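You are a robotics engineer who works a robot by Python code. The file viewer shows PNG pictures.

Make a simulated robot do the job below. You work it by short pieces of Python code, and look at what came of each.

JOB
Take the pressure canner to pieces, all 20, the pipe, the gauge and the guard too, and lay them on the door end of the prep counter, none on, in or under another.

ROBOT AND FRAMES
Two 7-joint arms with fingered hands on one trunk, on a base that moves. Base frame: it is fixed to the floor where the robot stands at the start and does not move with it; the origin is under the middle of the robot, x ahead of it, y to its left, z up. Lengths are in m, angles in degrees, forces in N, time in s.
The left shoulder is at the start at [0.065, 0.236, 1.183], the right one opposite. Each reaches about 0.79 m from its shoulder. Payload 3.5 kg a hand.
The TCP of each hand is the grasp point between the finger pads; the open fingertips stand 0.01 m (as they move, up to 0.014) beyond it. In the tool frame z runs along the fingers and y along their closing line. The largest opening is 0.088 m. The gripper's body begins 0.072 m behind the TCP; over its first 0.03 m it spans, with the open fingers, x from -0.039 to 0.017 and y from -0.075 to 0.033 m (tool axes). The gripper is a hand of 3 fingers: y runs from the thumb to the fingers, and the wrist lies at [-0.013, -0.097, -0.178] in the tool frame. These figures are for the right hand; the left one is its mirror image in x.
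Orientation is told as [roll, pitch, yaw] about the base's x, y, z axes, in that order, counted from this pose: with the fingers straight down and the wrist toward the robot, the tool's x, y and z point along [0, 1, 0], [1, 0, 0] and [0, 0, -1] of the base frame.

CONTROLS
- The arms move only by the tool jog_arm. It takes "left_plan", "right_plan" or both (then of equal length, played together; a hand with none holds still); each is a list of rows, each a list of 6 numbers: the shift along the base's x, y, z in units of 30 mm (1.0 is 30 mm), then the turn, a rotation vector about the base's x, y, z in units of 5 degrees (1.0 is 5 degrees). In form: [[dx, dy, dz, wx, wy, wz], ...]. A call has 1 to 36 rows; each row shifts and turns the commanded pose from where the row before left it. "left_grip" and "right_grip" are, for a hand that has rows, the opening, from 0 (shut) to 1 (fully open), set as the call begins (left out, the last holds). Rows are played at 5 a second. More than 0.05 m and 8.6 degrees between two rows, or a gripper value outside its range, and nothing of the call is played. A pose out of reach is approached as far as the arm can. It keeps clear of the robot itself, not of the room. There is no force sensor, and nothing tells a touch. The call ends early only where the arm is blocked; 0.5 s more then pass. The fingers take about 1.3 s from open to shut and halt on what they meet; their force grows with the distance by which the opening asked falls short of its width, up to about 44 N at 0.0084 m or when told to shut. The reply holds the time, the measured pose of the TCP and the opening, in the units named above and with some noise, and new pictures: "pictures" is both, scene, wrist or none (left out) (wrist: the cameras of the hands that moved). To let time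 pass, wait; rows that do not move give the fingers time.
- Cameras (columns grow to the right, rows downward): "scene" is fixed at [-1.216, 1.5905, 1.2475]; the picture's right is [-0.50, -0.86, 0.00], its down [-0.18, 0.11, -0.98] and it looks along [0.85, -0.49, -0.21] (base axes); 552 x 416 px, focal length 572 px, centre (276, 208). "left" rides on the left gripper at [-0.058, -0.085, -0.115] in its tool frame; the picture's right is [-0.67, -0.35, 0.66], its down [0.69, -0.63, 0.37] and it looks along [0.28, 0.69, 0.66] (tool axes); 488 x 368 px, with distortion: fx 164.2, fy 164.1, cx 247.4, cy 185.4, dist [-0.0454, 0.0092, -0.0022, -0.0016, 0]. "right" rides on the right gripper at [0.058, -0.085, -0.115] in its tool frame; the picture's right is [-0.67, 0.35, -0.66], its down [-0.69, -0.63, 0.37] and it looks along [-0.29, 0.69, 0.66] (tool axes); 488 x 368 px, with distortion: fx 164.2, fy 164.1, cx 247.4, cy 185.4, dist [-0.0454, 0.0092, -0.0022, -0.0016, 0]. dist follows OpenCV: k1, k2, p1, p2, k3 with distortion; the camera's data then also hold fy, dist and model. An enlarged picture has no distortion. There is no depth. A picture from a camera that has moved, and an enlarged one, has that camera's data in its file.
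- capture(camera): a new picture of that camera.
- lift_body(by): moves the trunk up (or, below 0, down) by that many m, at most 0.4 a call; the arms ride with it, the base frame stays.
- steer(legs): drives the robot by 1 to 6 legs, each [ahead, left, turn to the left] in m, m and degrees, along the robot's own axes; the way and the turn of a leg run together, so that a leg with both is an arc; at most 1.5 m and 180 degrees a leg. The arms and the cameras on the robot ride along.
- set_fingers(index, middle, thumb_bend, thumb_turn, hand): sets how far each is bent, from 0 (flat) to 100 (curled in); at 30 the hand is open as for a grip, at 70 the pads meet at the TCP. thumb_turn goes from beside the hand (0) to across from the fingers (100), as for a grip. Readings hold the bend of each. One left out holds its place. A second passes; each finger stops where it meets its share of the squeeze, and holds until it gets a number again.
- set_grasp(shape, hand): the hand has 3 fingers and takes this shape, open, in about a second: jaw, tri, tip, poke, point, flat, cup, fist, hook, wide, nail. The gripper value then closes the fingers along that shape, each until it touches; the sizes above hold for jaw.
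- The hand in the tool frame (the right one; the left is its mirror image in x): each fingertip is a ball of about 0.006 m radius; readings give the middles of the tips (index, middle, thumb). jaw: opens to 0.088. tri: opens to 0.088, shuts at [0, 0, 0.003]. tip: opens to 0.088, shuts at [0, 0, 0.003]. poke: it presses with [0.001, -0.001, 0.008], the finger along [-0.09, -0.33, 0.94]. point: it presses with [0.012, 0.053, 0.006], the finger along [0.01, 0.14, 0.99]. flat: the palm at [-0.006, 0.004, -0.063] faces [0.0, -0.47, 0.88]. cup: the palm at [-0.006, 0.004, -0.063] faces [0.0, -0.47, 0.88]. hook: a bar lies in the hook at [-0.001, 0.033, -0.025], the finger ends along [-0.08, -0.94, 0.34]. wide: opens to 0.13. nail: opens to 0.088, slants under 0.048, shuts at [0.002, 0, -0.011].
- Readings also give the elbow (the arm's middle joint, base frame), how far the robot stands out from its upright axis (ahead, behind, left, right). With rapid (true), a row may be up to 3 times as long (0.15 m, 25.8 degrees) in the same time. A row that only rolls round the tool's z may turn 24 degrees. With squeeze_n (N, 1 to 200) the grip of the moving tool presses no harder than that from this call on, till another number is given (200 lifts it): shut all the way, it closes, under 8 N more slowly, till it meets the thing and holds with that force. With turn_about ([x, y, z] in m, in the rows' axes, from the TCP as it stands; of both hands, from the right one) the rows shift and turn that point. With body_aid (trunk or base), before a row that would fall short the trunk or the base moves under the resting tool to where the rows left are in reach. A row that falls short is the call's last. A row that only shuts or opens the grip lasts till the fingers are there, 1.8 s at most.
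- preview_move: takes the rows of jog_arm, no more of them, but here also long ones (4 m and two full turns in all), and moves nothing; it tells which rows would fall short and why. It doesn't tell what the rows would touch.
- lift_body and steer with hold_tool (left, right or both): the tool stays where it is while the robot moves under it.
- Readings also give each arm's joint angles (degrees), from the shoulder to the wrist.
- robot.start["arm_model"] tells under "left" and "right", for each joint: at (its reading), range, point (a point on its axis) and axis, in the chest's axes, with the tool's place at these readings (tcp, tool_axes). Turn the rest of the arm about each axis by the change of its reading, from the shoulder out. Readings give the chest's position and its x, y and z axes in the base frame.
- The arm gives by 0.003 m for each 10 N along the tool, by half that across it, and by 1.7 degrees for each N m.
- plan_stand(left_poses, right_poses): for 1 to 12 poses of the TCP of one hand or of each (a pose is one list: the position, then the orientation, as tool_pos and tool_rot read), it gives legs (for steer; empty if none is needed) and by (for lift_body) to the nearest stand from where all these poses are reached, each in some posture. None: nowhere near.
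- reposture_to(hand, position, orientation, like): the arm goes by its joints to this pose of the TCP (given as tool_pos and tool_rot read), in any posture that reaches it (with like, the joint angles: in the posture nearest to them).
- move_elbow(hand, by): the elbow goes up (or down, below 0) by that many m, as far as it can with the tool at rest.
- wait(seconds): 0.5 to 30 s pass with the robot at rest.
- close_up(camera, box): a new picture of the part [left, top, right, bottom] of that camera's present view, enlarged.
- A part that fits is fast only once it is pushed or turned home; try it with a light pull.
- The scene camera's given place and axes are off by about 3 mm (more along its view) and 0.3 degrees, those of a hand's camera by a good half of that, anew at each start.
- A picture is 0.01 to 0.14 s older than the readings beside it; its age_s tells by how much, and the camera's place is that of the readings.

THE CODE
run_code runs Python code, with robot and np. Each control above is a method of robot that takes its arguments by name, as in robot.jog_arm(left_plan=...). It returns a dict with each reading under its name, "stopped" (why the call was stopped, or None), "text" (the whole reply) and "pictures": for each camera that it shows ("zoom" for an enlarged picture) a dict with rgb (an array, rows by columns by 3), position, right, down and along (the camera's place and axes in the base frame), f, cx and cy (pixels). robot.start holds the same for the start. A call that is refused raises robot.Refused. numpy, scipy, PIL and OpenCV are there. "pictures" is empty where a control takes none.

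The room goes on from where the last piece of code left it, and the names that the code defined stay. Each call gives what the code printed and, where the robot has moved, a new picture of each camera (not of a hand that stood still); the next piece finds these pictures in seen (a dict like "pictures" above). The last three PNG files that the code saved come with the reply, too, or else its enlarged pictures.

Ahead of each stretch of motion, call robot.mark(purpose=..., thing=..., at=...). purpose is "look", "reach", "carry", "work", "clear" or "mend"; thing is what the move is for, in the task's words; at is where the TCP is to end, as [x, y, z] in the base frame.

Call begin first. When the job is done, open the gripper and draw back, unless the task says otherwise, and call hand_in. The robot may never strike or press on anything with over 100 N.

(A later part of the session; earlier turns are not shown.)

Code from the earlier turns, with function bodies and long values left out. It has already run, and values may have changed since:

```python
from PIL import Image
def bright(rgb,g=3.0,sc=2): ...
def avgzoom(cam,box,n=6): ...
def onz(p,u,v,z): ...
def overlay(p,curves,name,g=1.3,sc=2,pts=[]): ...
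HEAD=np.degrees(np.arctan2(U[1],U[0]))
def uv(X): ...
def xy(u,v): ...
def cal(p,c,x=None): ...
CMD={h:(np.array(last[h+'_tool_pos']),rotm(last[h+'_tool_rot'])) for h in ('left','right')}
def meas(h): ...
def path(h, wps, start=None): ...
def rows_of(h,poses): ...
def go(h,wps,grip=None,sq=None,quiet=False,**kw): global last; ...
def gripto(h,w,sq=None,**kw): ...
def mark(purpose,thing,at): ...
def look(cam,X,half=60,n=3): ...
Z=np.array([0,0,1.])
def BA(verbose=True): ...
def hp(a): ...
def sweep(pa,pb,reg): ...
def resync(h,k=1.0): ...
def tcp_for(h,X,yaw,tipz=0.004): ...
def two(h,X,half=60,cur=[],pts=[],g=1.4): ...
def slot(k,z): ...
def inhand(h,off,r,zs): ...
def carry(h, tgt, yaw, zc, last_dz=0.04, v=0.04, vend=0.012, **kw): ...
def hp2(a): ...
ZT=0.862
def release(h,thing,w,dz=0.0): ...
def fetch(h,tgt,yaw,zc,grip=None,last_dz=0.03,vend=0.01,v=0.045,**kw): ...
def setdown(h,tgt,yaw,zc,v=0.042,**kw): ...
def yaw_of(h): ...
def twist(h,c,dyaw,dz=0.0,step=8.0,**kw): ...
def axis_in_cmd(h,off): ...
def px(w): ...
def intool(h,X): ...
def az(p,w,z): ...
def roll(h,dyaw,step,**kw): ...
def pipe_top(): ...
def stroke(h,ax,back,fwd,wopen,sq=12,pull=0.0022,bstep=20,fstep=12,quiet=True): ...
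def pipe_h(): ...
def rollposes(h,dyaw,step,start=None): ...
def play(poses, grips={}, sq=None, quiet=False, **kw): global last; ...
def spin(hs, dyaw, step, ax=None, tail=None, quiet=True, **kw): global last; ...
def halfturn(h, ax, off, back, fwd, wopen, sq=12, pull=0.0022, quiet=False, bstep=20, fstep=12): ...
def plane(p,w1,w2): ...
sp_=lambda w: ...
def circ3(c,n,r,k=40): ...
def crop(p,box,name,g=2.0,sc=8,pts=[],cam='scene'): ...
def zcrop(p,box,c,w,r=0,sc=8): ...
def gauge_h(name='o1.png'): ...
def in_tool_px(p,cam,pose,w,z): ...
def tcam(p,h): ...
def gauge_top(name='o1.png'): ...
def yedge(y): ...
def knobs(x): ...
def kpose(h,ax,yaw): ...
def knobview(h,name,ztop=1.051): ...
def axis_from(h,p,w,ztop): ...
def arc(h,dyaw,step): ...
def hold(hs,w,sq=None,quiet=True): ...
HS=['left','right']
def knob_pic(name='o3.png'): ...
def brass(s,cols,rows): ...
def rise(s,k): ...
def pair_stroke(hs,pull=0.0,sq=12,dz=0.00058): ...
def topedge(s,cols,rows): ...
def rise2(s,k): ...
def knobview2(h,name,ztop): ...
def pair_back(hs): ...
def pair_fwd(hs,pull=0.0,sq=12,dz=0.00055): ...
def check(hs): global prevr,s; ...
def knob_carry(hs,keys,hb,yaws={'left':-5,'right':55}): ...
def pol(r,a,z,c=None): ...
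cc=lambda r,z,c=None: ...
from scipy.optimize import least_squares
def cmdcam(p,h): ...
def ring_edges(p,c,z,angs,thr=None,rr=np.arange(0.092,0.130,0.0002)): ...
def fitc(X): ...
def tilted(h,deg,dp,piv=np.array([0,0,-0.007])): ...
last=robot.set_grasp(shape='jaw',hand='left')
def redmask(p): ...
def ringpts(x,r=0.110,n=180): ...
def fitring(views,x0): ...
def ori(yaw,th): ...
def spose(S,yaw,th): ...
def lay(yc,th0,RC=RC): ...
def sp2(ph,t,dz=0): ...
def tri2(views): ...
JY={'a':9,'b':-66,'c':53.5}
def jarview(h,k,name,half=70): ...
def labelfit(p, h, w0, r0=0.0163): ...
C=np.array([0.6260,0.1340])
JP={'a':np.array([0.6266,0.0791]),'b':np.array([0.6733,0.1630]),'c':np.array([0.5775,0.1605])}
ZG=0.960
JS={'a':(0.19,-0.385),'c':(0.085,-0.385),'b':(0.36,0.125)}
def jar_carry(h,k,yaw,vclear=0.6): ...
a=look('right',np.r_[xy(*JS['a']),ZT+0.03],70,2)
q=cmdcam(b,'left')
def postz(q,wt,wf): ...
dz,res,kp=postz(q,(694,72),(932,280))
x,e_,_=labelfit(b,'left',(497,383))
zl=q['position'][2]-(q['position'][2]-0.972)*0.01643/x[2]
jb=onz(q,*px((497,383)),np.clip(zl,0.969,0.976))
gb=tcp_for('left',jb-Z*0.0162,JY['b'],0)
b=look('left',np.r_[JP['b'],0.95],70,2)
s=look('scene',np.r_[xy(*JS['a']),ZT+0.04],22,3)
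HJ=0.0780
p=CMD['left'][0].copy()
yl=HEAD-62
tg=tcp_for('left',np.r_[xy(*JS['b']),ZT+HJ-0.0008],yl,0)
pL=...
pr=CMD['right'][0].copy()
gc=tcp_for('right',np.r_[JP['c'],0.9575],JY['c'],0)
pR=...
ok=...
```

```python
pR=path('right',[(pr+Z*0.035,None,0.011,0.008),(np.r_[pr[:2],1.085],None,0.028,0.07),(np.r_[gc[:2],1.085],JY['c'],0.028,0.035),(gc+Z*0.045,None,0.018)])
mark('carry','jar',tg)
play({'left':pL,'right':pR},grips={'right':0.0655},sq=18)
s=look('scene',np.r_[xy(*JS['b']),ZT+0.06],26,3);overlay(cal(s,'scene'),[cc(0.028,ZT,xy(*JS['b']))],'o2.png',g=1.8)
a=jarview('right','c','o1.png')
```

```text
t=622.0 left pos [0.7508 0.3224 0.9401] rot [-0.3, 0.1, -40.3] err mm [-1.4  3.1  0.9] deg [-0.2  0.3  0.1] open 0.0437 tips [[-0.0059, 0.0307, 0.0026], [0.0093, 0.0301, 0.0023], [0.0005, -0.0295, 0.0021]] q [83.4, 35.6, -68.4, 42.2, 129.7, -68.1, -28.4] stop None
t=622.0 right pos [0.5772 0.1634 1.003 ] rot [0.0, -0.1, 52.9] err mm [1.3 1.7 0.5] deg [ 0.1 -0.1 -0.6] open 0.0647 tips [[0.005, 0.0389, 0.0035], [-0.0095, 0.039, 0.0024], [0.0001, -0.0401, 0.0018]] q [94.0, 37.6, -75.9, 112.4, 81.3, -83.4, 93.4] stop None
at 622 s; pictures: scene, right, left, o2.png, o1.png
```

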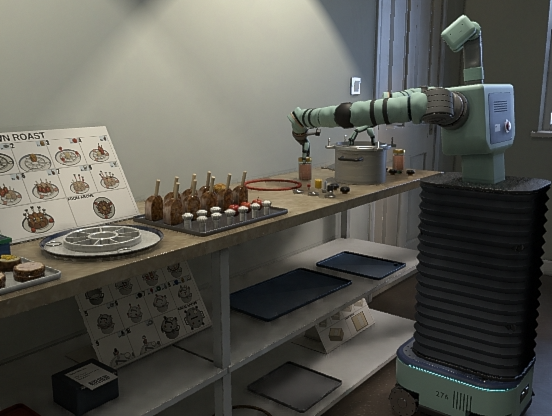

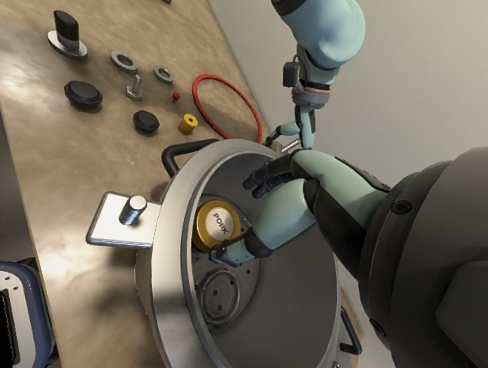

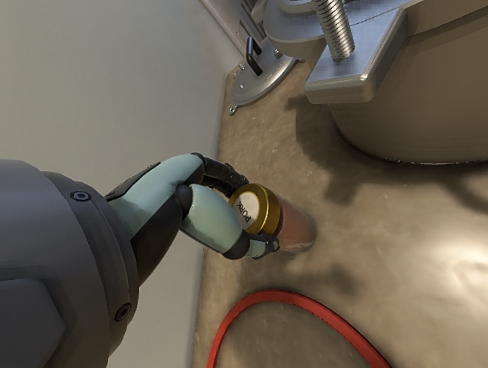

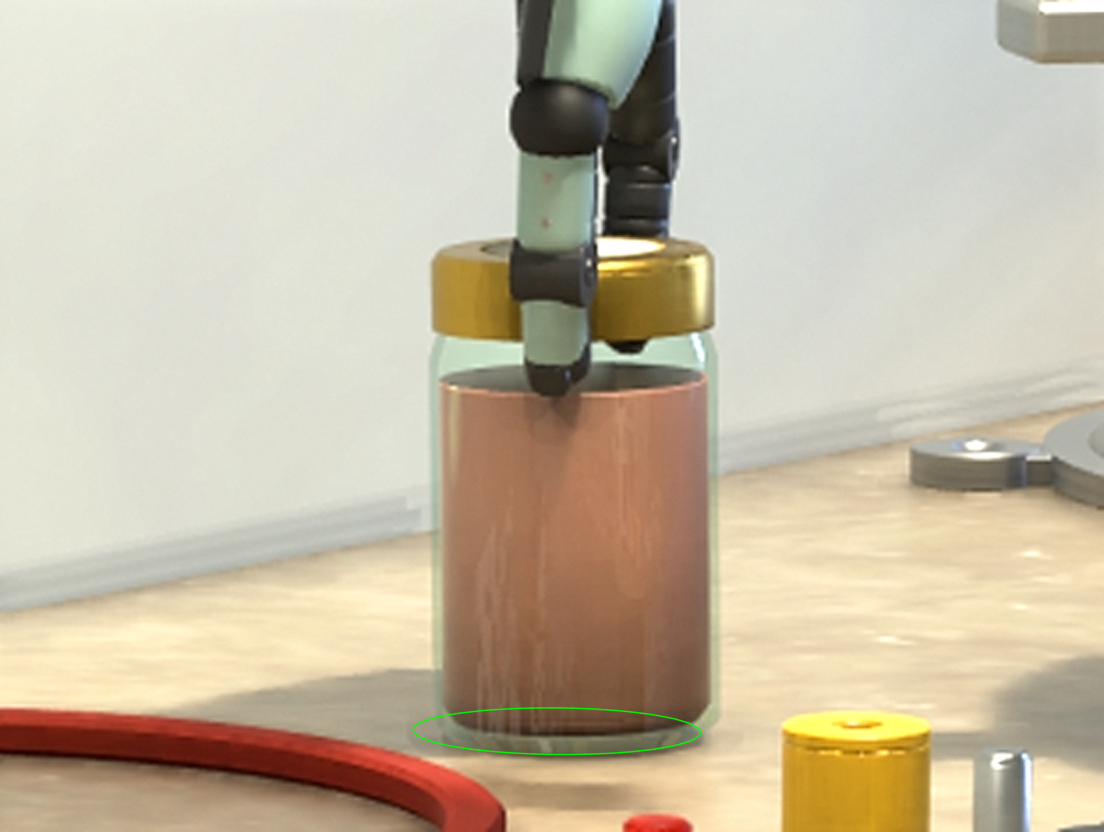

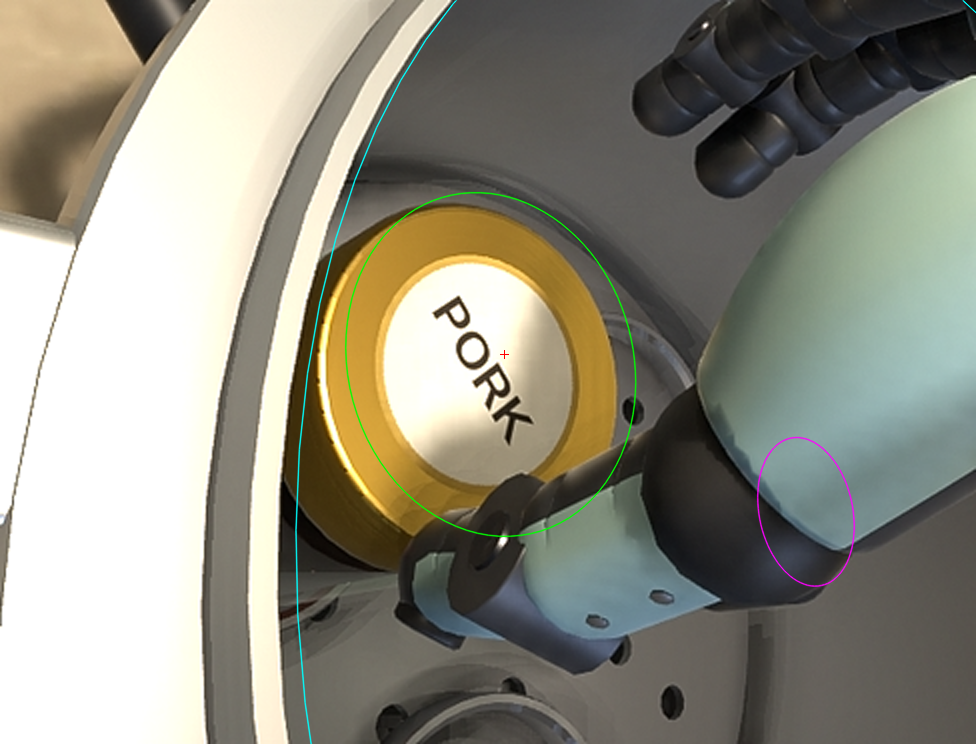

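```python
x,e_,q=labelfit(a,'right',(478,372));zl=q['position'][2]-(q['position'][2]-0.972)*0.01643/x[2];print(x,e_,zl)
jc=onz(q,*px((478,372)),np.clip(zl,0.969,0.976));print(jc)
gc=tcp_for('right',jc-Z*0.0155,JY['c'],0)
mark('reach','jar',gc)
go('right',[(gc+Z*0.03,None,0.014,0.005),(gc,None,0.012)])
play({h:[CMD[h]] for h in HS},grips={'left':0.066,'right':0.0},sq=18)
a=look('right',np.r_[JP['c'],0.96],70,2);overlay(cal(a,'right'),[],'o1.png',g=1.5)
s=look('scene',np.r_[xy(*JS['b']),ZT+0.06],26,3);overlay(cal(s,'scene'),[cc(0.028,ZT,xy(*JS['b']))],'o2.png',g=1.8)
```

```text
[0.5756 0.1587 0.0166] 7.291240797284437e-05 0.9737791659727374
[0.5735 0.158  0.9738]
t=623.3 right pos [0.5718 0.1609 0.9591] rot [0.0, 0.0, 52.9] err mm [-0.1  1.7  0.8] deg [ 0.   0.  -0.6] open 0.0647 tips [[0.005, 0.0389, 0.0035], [-0.0095, 0.039, 0.0024], [0.0001, -0.0401, 0.0018]] q [89.1, 35.9, -78.6, 112.8, 73.9, -82.0, 95.0] stop None
t=625.5 left pos [0.7517 0.322  0.941 ] rot [-0.3, 0.1, -40.3] err mm [-0.5  2.7  1.8] deg [-0.2  0.3  0.1] open 0.067 tips [[-0.0047, 0.0397, 0.0033], [0.0103, 0.0384, 0.0023], [-0.0004, -0.0398, 0.0018]] q [83.4, 35.6, -68.6, 42.8, 129.4, -67.9, -28.0] stop None
t=625.5 right pos [0.5717 0.1609 0.9598] rot [0.0, -0.1, 52.9] err mm [-0.2  1.7  1.5] deg [ 0.1 -0.1 -0.6] open 0.0446 tips [[0.0052, 0.0293, 0.0045], [-0.01, 0.0313, 0.003], [-0.0006, -0.0284, 0.0026]] q [88.9, 35.9, -78.6, 112.9, 73.6, -82.0, 95.2] stop None
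at 625 s; pictures: scene, right, left, o1.png, o2.png
```

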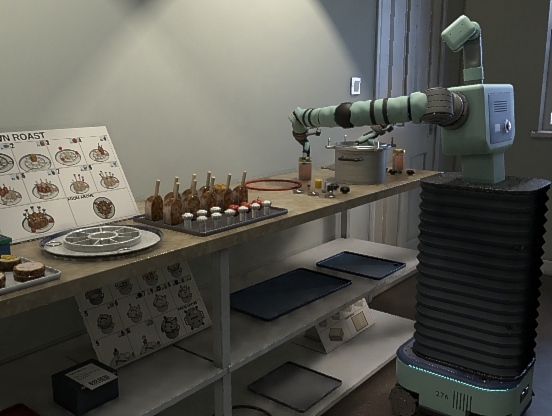

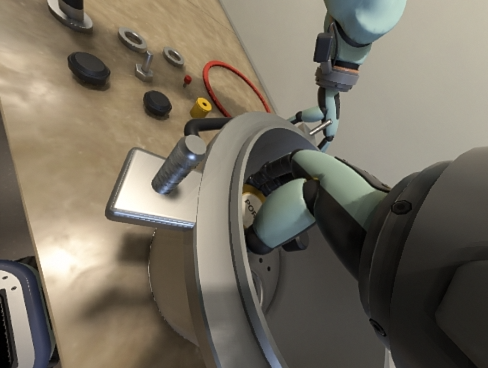

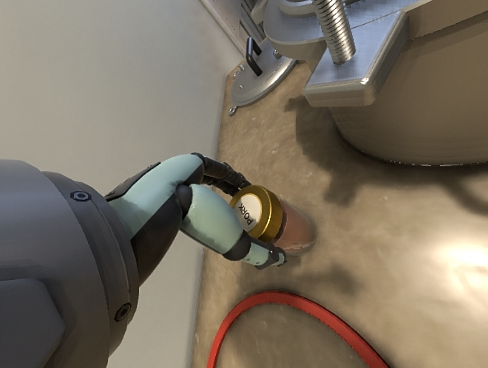

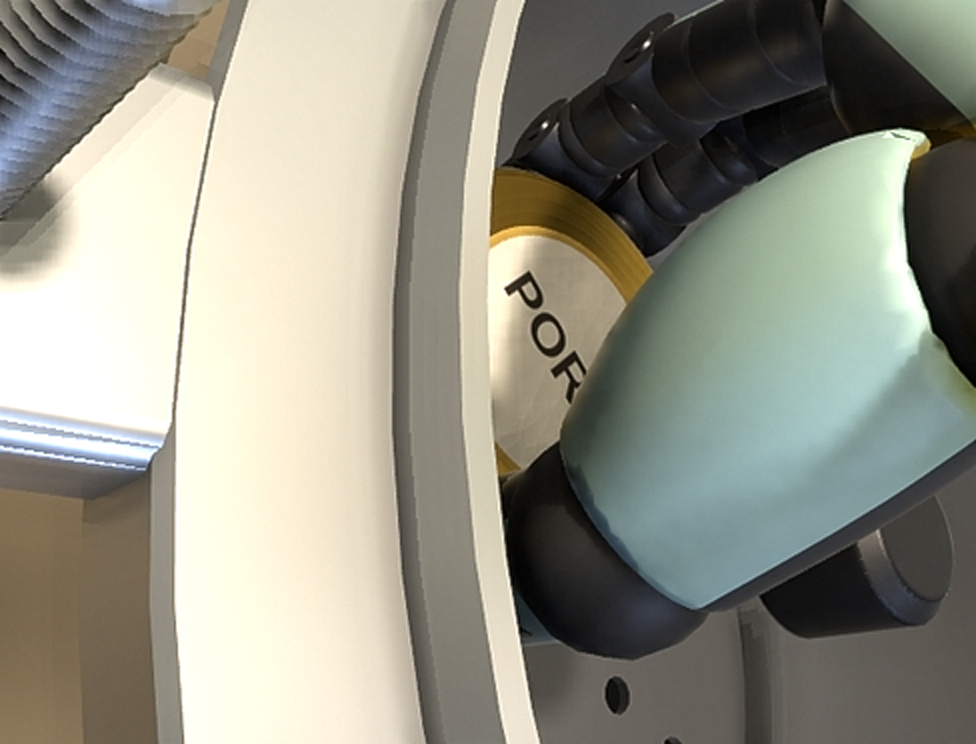

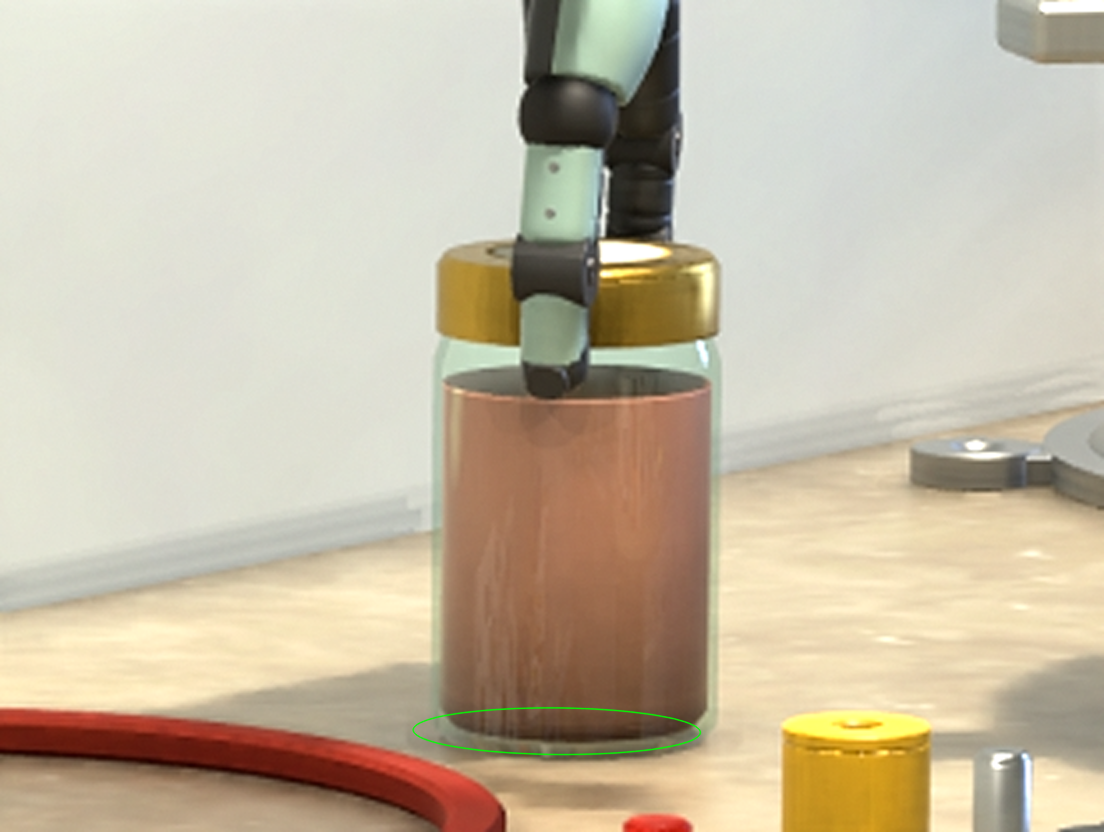

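```python
RT=xy(0.422,-0.04)
def posel(p,yaw,th=0): 
    R=ori(yaw,th);return (np.array(p),R)
for h,yaws in (('right',(35,45)),('left',(-5,))):
  for yaw in yaws:
    for th in (0,-10,-18):
        seq=[posel(np.r_[C,1.16],yaw,th),posel(np.r_[(C+RT)/2,1.16],yaw,th),posel(np.r_[RT,1.155],yaw,th),posel(np.r_[RT,1.06],yaw,th),posel(np.r_[RT,0.972],yaw,th)]
        r=robot.preview_move(**{h+'_plan':rows_of(h,seq)});print(h,yaw,th,r['text'].split('\n')[0][:260])
r=robot.plan_stand(right_poses=[[*C,0.98,0,0,35],[*C,1.16,0,0,35],[*RT,1.155,0,0,35],[*RT,0.972,0,0,35]]);print(r['text'])
print(last['text'])
```

```text
right 35 0 right hand would fall short: row 3, 4, 5 (row 3: the arm is stretched; short by 0.035 m and 0.0 degrees; the last pose is in reach with the trunk moved by -0.05 m; with body_aid the robot looks for a place from which the rows are in reach)
right 35 -10 every row is in reach
right 35 -18 every row is in reach
right 45 0 right hand would fall short: row 3, 4, 5 (row 3: the arm is stretched; short by 0.037 m and 0.0 degrees; the last pose is in reach with the trunk moved by -0.05 m; with body_aid the robot looks for a place from which the rows are in reach)
right 45 -10 every row is in reach
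right 45 -18 every row is in reach
left -5 0 left hand would fall short: row 3, 4, 5 (row 3: the arm is stretched; short by 0.051 m and 0.0 degrees; the last pose is in reach with the trunk moved by -0.1 m; with body_aid the robot looks for a place from which the rows are in reach)
left -5 -10 left hand would fall short: row 3, 4 (row 3: the arm is stretched; short by 0.017 m and 0.0 degrees; the last pose is in reach with the trunk moved by -0.15 m; with body_aid the robot looks for a place from which the rows are in reach)
left -5 -18 every row is in reach
legs: [[0.0, 0.075, 0.0], [0.0, 0.0, 30.0]]
by: 0.0
time_s: 625.5
left_tool_pos: [0.7517, 0.322, 0.941]
left_tool_rot: [-0.3, 0.1, -40.3]
left_opening: 0.067
left_shape: jaw
left_bend: [40.0, 40.0, 40.0, 99.0]
left_fingertips: [[-0.0047, 0.0397, 0.0033], [0.0103, 0.0384, 0.0023], [-0.0004, -0.0398, 0.0018]]
left_joint angles: [83.4, 35.6, -68.6, 42.8, 129.4, -67.9, -28.0]
left_elbow: [0.3978, 0.3732, 1.1478]
right_tool_pos: [0.5717, 0.1609, 0.9598]
right_tool_rot: [0.0, -0.1, 52.9]
right_opening: 0.0446
right_shape: jaw
right_bend: [49.0, 48.0, 51.0, 100.0]
right_fingertips: [[0.0052, 0.0293, 0.0045], [-0.01, 0.0313, 0.003], [-0.0006, -0.0284, 0.0026]]
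right_joint angles: [88.9, 35.9, -78.6, 112.9, 73.6, -82.0, 95.2]
right_elbow: [0.6204, -0.1952, 1.169]
left joints allow a turn about the tool's z of: [10.0, -130.0]
right joints allow a turn about the tool's z of: [80.0, -140.0]
trunk travel left (down, up): [-0.25, 0.205]
robot x, y, heading: [0.1763, -0.0457, 21.3]
stands out: [0.714, 0.246, 0.372, 0.356]
chest position: [0.1834, -0.0384, 1.172]
chest axes: [[0.9262, 0.358, -0.1183], [-0.3606, 0.9327, -0.0005], [0.1101, 0.0431, 0.993]]
at 625 s; pictures: scene
```

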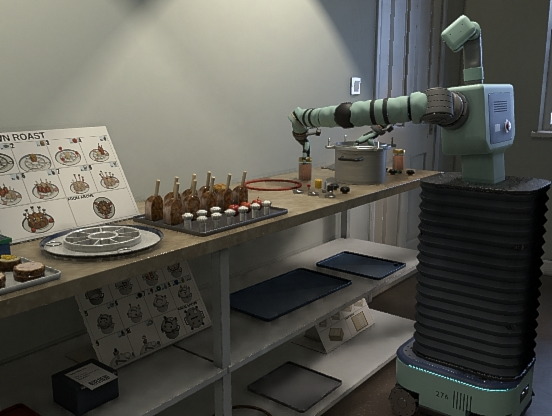

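```python
HJ=0.0800
p=CMD['right'][0].copy();tg=tcp_for('right',np.r_[xy(*JS['c']),ZT+HJ-0.0005],55,0)
pR=path('right',[(p+Z*0.02,None,0.007,0.004),(np.r_[p[:2],1.147],None,0.024,0.012),(np.r_[tg[:2],1.147],55,0.028,0.075,6),(tg+Z*0.04,None,0.028,0.012,6),(tg+Z*0.008,None,0.013,0.002),(tg,None,0.004)])
pl=CMD['left'][0].copy()
pL=path('left',[(pl+Z*0.035,None,0.011,0.008),(np.r_[pl[:2],1.085],None,0.026,0.04),(np.r_[xy(0.20,0.30),1.09],-35,0.028)])
print(len(pL),len(pR),min(np.linalg.norm(pL[min(i,len(pL)-1)][0]-pR[i][0]) for i in range(len(pR))))
ok=True
for h,v in (('right',pR[::2]),('left',pL)):
    r=robot.preview_move(**{h+'_plan':rows_of(h,v)});print(h,len(v),r['text'][:100]);ok&='every row' in r['text']
print([np.round(np.r_[uv(p[0]),p[0][2]],3).tolist() for p in pR])
if ok:
    mark('carry','jar',tg)
    play({'left':pL,'right':pR},sq=18)
    s=look('scene',np.r_[xy(*JS['c']),ZT+0.05],26,3);overlay(cal(s,'scene'),[cc(0.028,ZT,xy(*JS['c']))],'o2.png',g=1.8)
    a=look('right',np.r_[xy(*JS['c']),ZT+0.03],70,2);overlay(cal(a,'right'),[cc(0.026,ZT,xy(*JS['c']))],'o3.png')
```

```text
16 36 0.2317719549470733
right 18 every row is in reach
right fingertips at the last pose, as now bent (base frame): [[0.698, -0.224, 
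left 16 every row is in reach
left fingertips at the last pose, as now bent (base frame): [[0.567, 0.4, 1.08
[[0.132, 0.042, 0.965], [0.132, 0.042, 0.972], [0.132, 0.042, 0.982], [0.132, 0.042, 1.004], [0.132, 0.042, 1.028], [0.132, 0.042, 1.052], [0.132, 0.042, 1.076], [0.132, 0.042, 1.099], [0.132, 0.042, 1.123], [0.131, 0.038, 1.144], [0.129, 0.015, 1.147], [0.126, -0.013, 1.147], [0.122, -0.04, 1.147], [0.119, -0.068, 1.147], [0.116, -0.095, 1.147], [0.113, -0.123, 1.147], [0.11, -0.15, 1.147], [0.107, -0.178, 1.147], [0.104, -0.205, 1.147], [0.101, -0.233, 1.147], [0.098, -0.26, 1.147], [0.095, -0.287, 1.147], [0.092, -0.315, 1.147], [0.089, -0.339, 1.143], [0.087, -0.357, 1.134], [0.085, -0.371, 1.121], [0.084, -0.38, 1.102], [0.084, -0.383, 1.078], [0.084, -0.383, 1.05], [0.084, -0.383, 1.022], [0.084, -0.383, 0.995], [0.084, -0.383, 0.977], [0.084, -0.383, 0.962], [0.084, -0.383, 0.95], [0.084, -0.383, 0.945], [0.084, -0.383, 0.942]]
t=633.7 left pos [0.5387 0.4252 1.0889] rot [-0.2, -0.2, -34.9] err mm [-1.6  0.6 -1.1] deg [-0.3 -0.   0.1] open 0.067 tips [[-0.0047, 0.0397, 0.0033], [0.0103, 0.0384, 0.0023], [-0.0004, -0.0398, 0.0018]] q [79.9, 87.8, -63.1, 96.0, 140.4, -72.7, -12.2] stop None
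t=633.7 right pos [ 0.686  -0.2493  0.9419] rot [0.0, -0.1, 54.8] err mm [1.9 4.1 0.4] deg [ 0.1 -0.1 -0.2] open 0.0432 tips [[0.0045, 0.0289, 0.0032], [-0.0091, 0.0297, 0.0037], [0.0009, -0.0291, 0.0032]] q [55.2, 109.2, -72.7, 121.4, 111.7, -27.7, -7.8] stop None
at 634 s; pictures: scene, right, left, o2.png, o3.png
```

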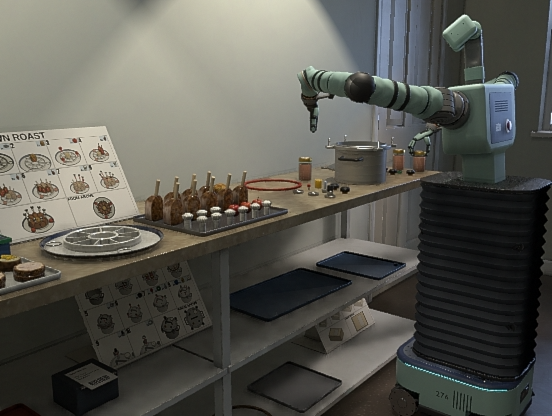

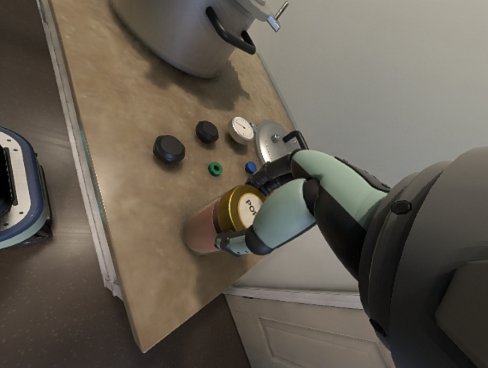

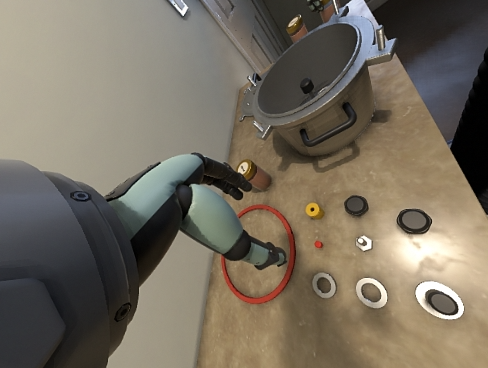

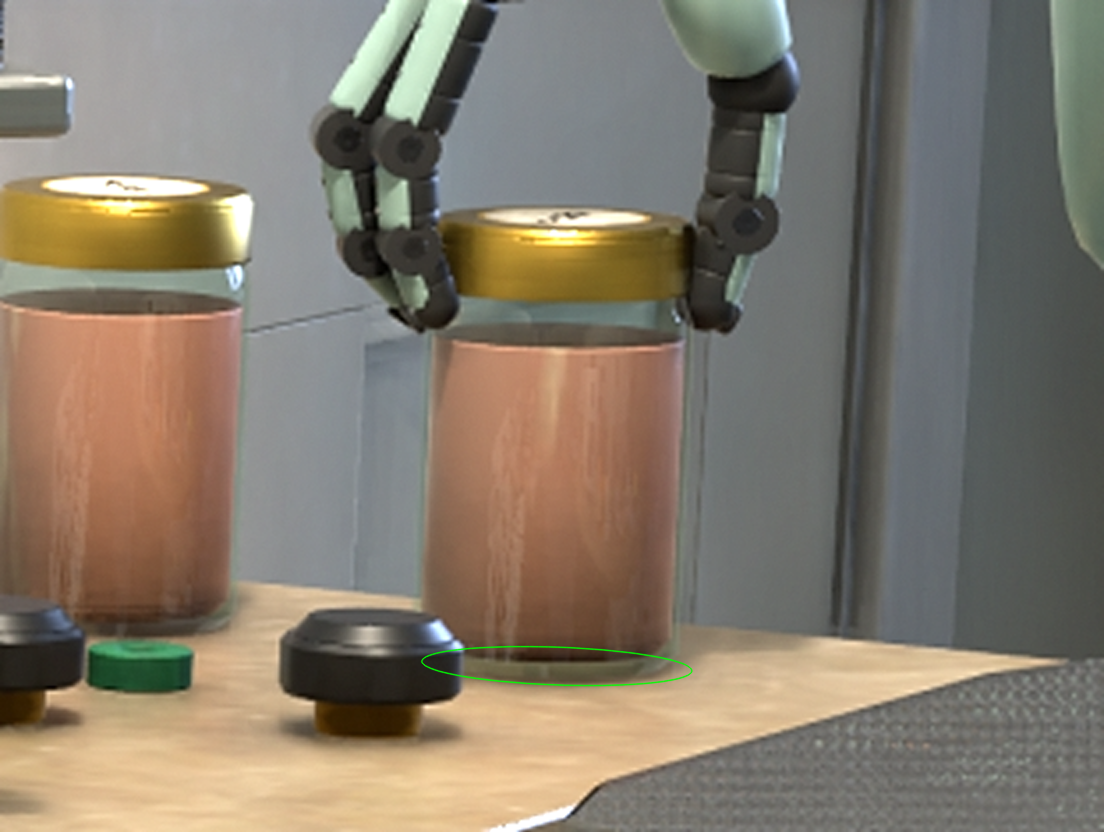

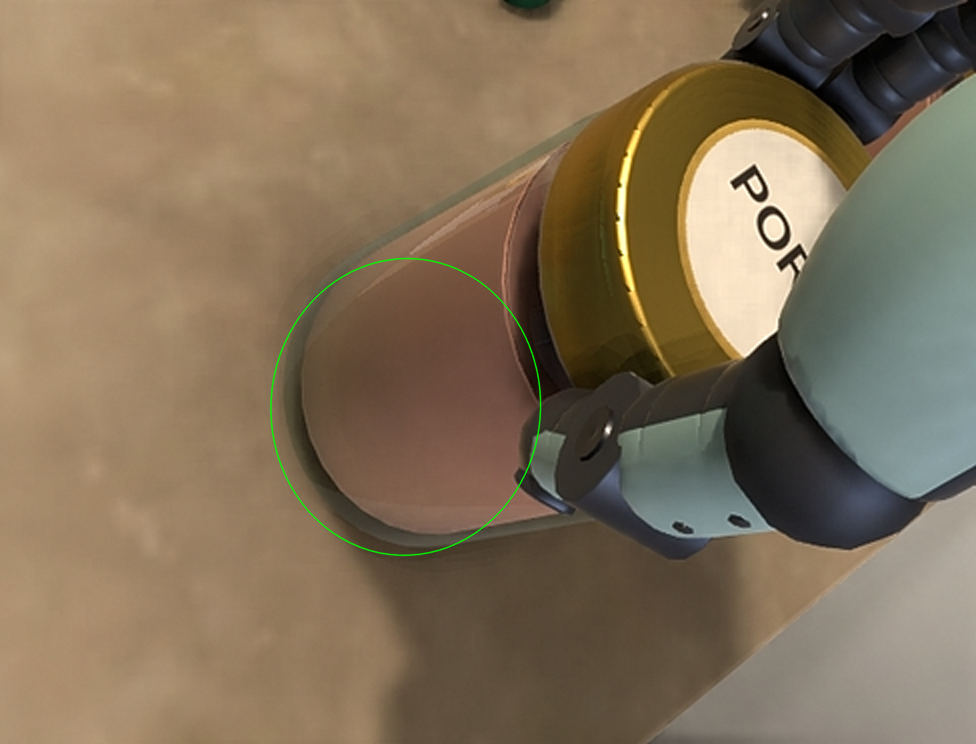

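```python
mark('clear','jar',CMD['right'][0]+Z*0.05)
gripto('right',0.066)
RR=ori(35,-10);KO=np.array([-0.002,0,0.003])
gk=np.r_[C,0.9695]-RR@KO
pr=CMD['right'][0].copy()
mark('reach','rack',gk)
go('right',[(pr+Z*0.04,None,0.012,0.008),(np.r_[pr[:2],1.05],None,0.03,0.02)],quiet=True)
go('right',[(np.r_[pr[:2],1.085],None,0.03,0.03),(np.r_[gk[:2],1.085],RR,0.032,0.04),(gk+Z*0.04,None,0.018)],grip=0.040)
a=look('right',np.r_[C,0.95],75,3);overlay(cmdcam(a,'right'),[cc(0.0115,0.986,C),cc(0.0115,0.972,C),cc(0.100,1.016,C)],'o1.png',g=1.5,pts=[np.r_[C,0.9885],np.r_[C,0.880]])
b=look('left',np.r_[C,0.99],35,3);overlay(cal(b,'left'),[cc(0.0115,0.986,C),cc(0.0115,0.972,C)],'o2.png',g=1.5,pts=[np.r_[C,0.9885]])
```

```text
t=634.9 right pos [ 0.6859 -0.2495  0.942 ] rot [0.0, -0.1, 54.8] err mm [1.8 3.9 0.5] deg [ 0.1 -0.1 -0.2] open 0.0683 tips [[0.005, 0.0388, 0.0035], [-0.01, 0.0391, 0.0024], [-0.0005, -0.0397, 0.0032]] q [55.2, 109.2, -72.8, 121.4, 111.8, -27.7, -7.9] stop None
t=641.5 right pos [0.6276 0.1365 1.014 ] rot [-0.1, -9.9, 34.7] err mm [3.2 1.2 1.5] deg [-0.1  0.  -0.3] open 0.0401 tips [[0.0052, 0.0263, 0.0043], [-0.0099, 0.0261, 0.004], [-0.0002, -0.0265, 0.0025]] q [88.0, 40.3, -74.5, 116.0, 70.4, -96.8, 114.5] stop None
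at 642 s; pictures: scene, right, o1.png, o2.png
```

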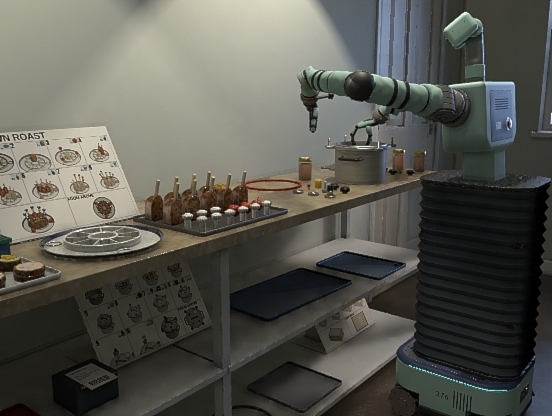

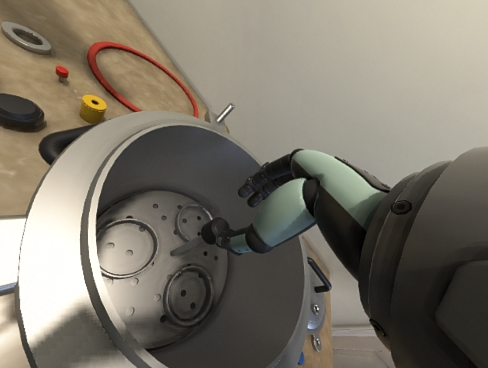

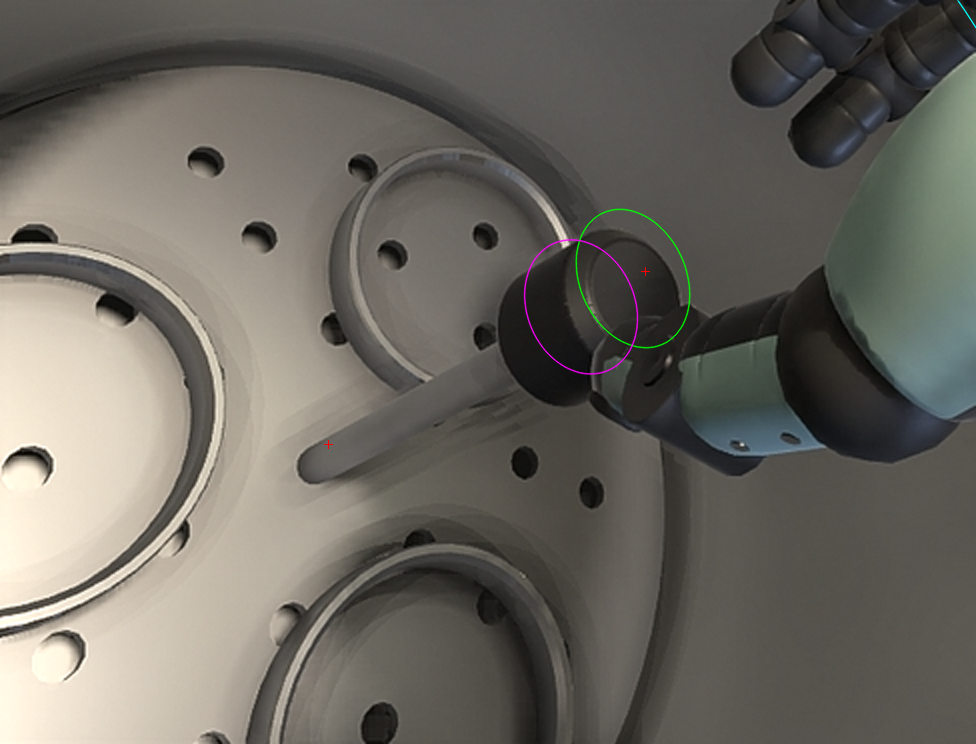

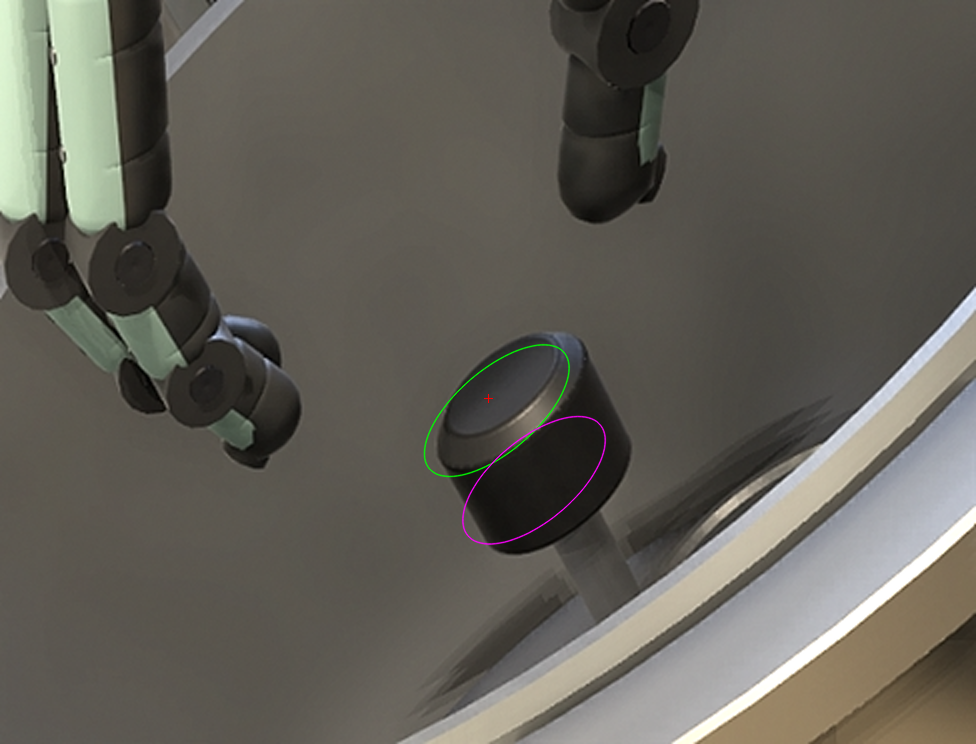

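```python
q=cmdcam(a,'right');dz,res,kp=postz(q,(630,290),(320,466));print(dz,res,kp)
print(tri2([(cal(a,'right'),(630,290)),(cal(b,'left'),(502,390))]))
dz=float(np.clip(dz,-0.003,0.001));kp=onz(q,*px((630,290)),0.9885+dz);print(kp)
gk=kp-Z*0.0205-RR@KO
go('right',[(gk+Z*0.03,None,0.012,0.005),(gk,None,0.012)])
gripto('right',0.0,sq=12)
a=look('right',np.r_[C,0.96],70,2);overlay(cal(a,'right'),[],'o1.png',g=1.6)
b0=look('left',np.r_[C,0.985],30,2)
mark('carry','rack',np.r_[RT,0.968])
go('right',[(gk+Z*0.015,None,0.006)])
b=look('left',np.r_[C,0.995],30,2)
Image.fromarray(np.hstack([bright(x['rgb'],1.6,1) for x in (b0,b)])).save('o2.png')
a=look('right',np.r_[C,0.95],110,2);overlay(cal(a,'right'),[],'o3.png',g=1.6)
```

```text
-0.0031350907645266574 [-0.0002  0.0017] [0.6245 0.1322 0.9854]
(array([0.6235, 0.1344, 0.9893]), [0.0003, 0.0003])
[0.6244 0.1322 0.9855]
t=642.7 right pos [0.6208 0.1366 0.971 ] rot [-0.1, -9.9, 34.7] err mm [-2.  3.  3.] deg [-0.1  0.  -0.3] open 0.0401 tips [[0.0052, 0.0263, 0.0043], [-0.0099, 0.0261, 0.004], [-0.0002, -0.0265, 0.0025]] q [83.3, 38.4, -77.3, 115.7, 63.3, -95.7, 116.0] stop None
t=644.1 right pos [0.6205 0.1351 0.9686] rot [-0.1, -9.9, 34.7] err mm [-2.3  1.5  0.6] deg [-0.1  0.  -0.3] open 0.0163 tips [[0.0044, 0.0121, 0.0031], [-0.0093, 0.0149, 0.0035], [0.0002, -0.0142, 0.0021]] q [83.1, 38.5, -77.3, 115.8, 63.2, -95.6, 115.9] stop None
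t=645.0 right pos [0.6242 0.1358 0.9849] rot [0.0, -9.9, 34.7] err mm [1.4 2.2 1.9] deg [-0.1  0.1 -0.3] open 0.0159 tips [[0.0044, 0.0121, 0.0031], [-0.01, 0.0165, 0.004], [-0.0002, -0.0132, 0.0028]] q [84.8, 39.2, -76.0, 116.0, 65.8, -96.2, 115.3] stop None
at 645 s; pictures: scene, right, o1.png, o2.png, o3.png
```

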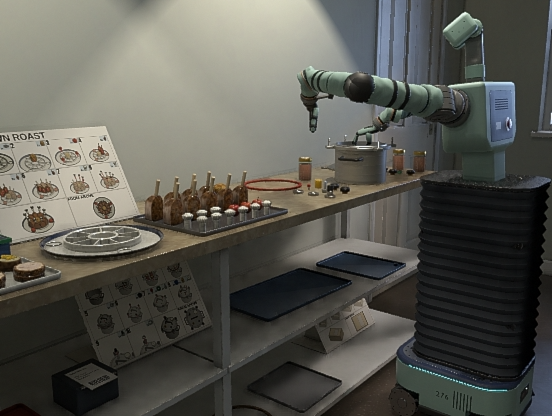

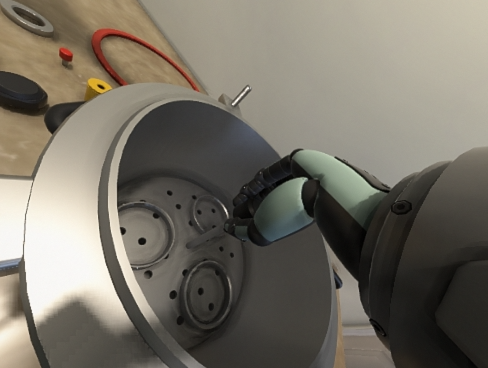

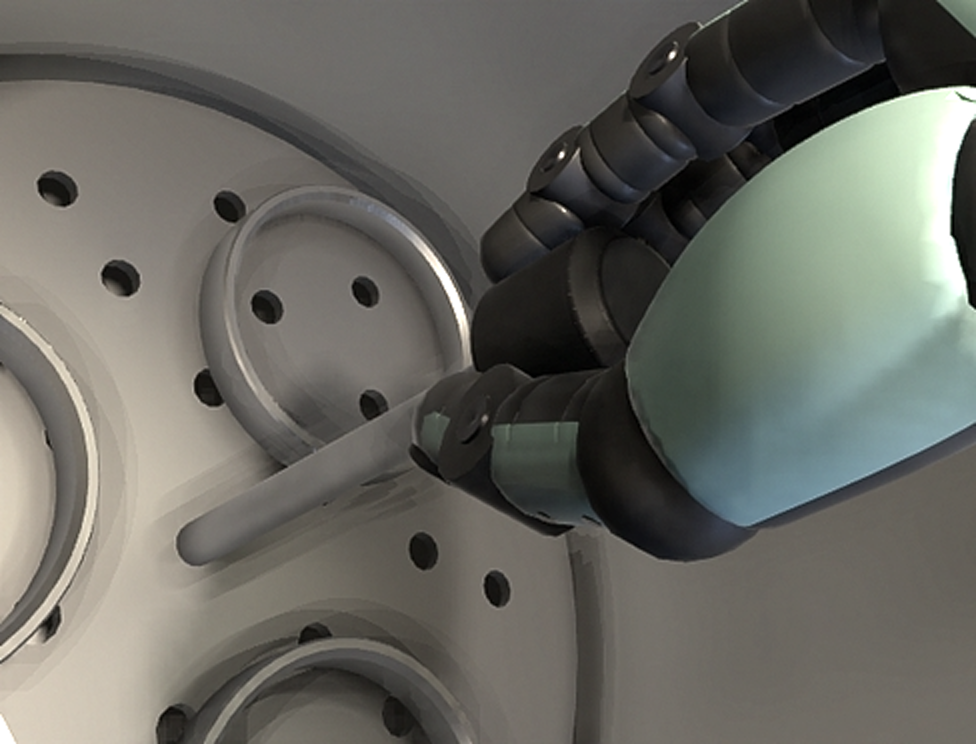

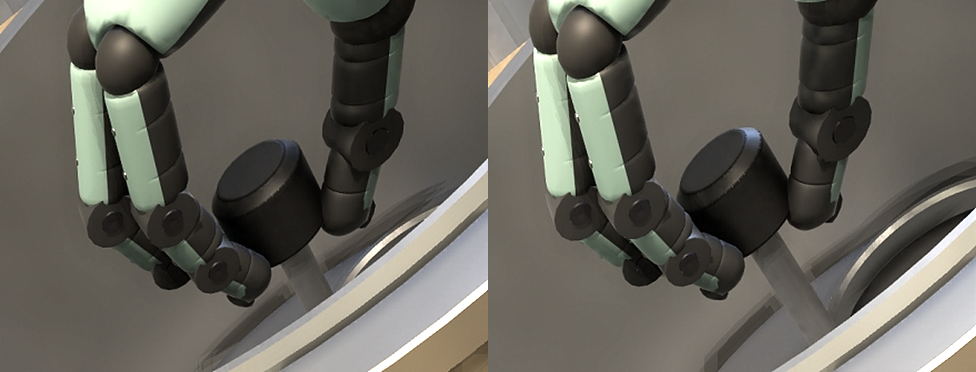

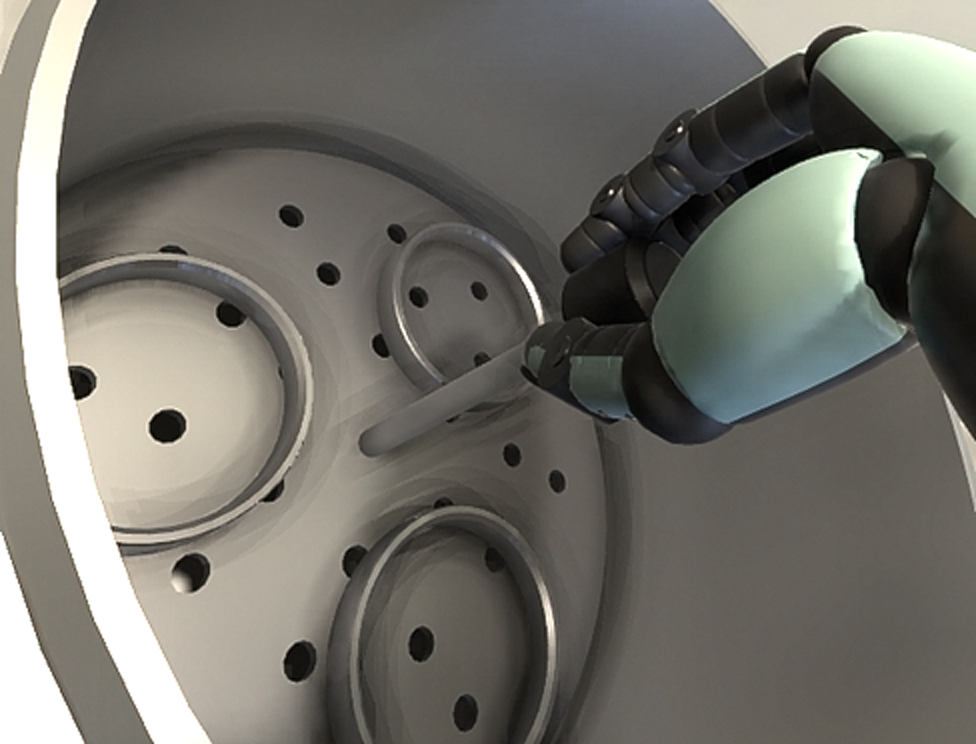

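```python
go('right',[(gk+Z*0.04,None,0.012,0.005),(gk+Z*0.175,None,0.018,0.005),(gk+Z*0.19,None,0.010)])
m=meas('right')[0]
s=avgzoom('scene',[318,92,410,161],3);sS=cal(s,'scene');overlay(sS,[cc(0.095,0.880+m[2]-0.9698,C)],'o2.png',g=1.8)
b=look('left',np.r_[C,1.09],70,2);overlay(cal(b,'left'),[cc(0.095,0.880+m[2]-0.9698,C)],'o1.png',g=1.5)
```

```text
t=648.0 right pos [0.6281 0.1354 1.1599] rot [-0.1, -9.9, 34.7] err mm [5.3 1.8 1.9] deg [-0.1  0.  -0.3] open 0.0056 tips [[0.0049, 0.0081, 0.0041], [-0.009, 0.0106, 0.0027], [0.0002, -0.0071, 0.0023]] q [104.0, 45.2, -65.1, 111.8, 94.7, -102.9, 108.9] stop None
at 648 s; pictures: scene, right, o2.png, o1.png
```

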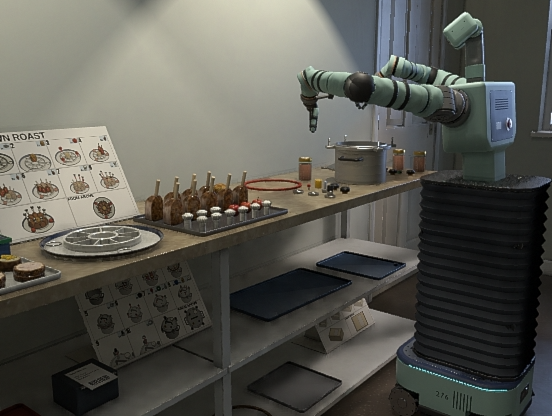

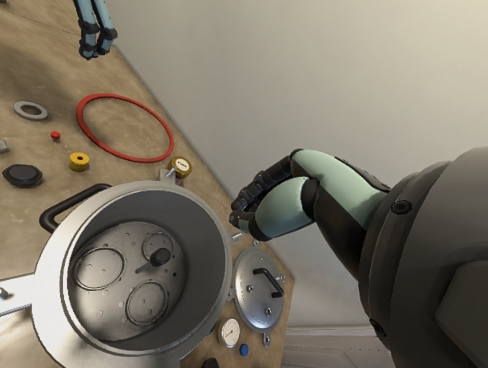

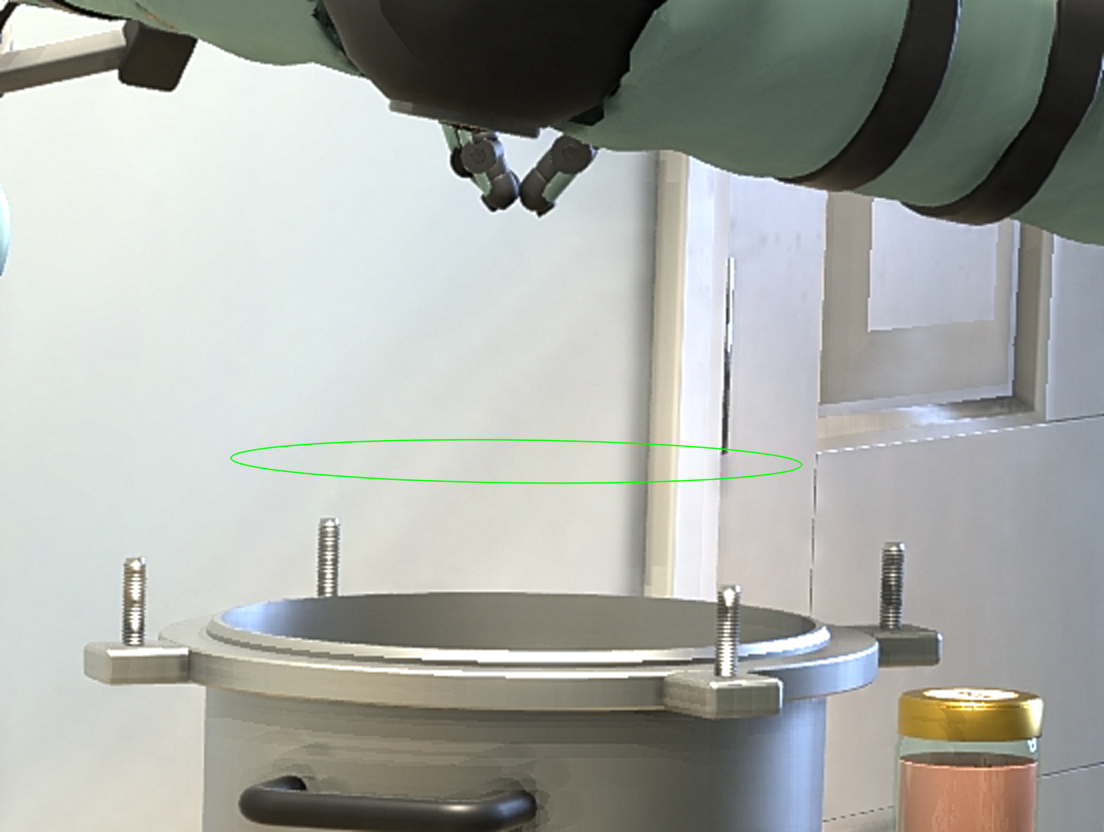

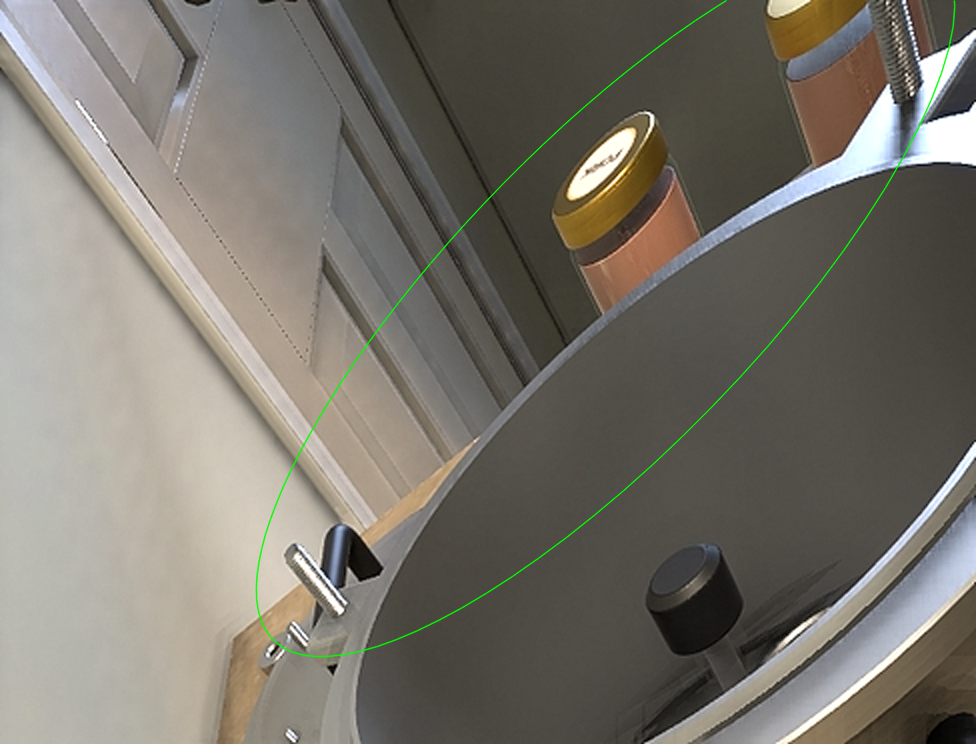

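```python
a=look('right',np.r_[C,0.94],80,4);aR=cal(a,'right')
overlay(aR,[cc(0.100,1.016,C),cc(0.095,0.880,C),cc(0.0115,0.986,C),cc(0.100,0.868,C)],'o1.png',g=1.7,pts=[np.r_[C,0.9885],np.r_[C,0.880]])
b=look('left',np.r_[C,0.99],35,3);overlay(cal(b,'left'),[cc(0.0115,0.986,C),cc(0.0115,0.9685,C)],'o2.png',g=1.5,pts=[np.r_[C,0.9885]])
s=avgzoom('scene',[322,120,398,177],3);overlay(cal(s,'scene'),[],'o3.png',g=1.8)
```

```text
at 648 s; pictures: o1.png, o2.png, o3.png
```

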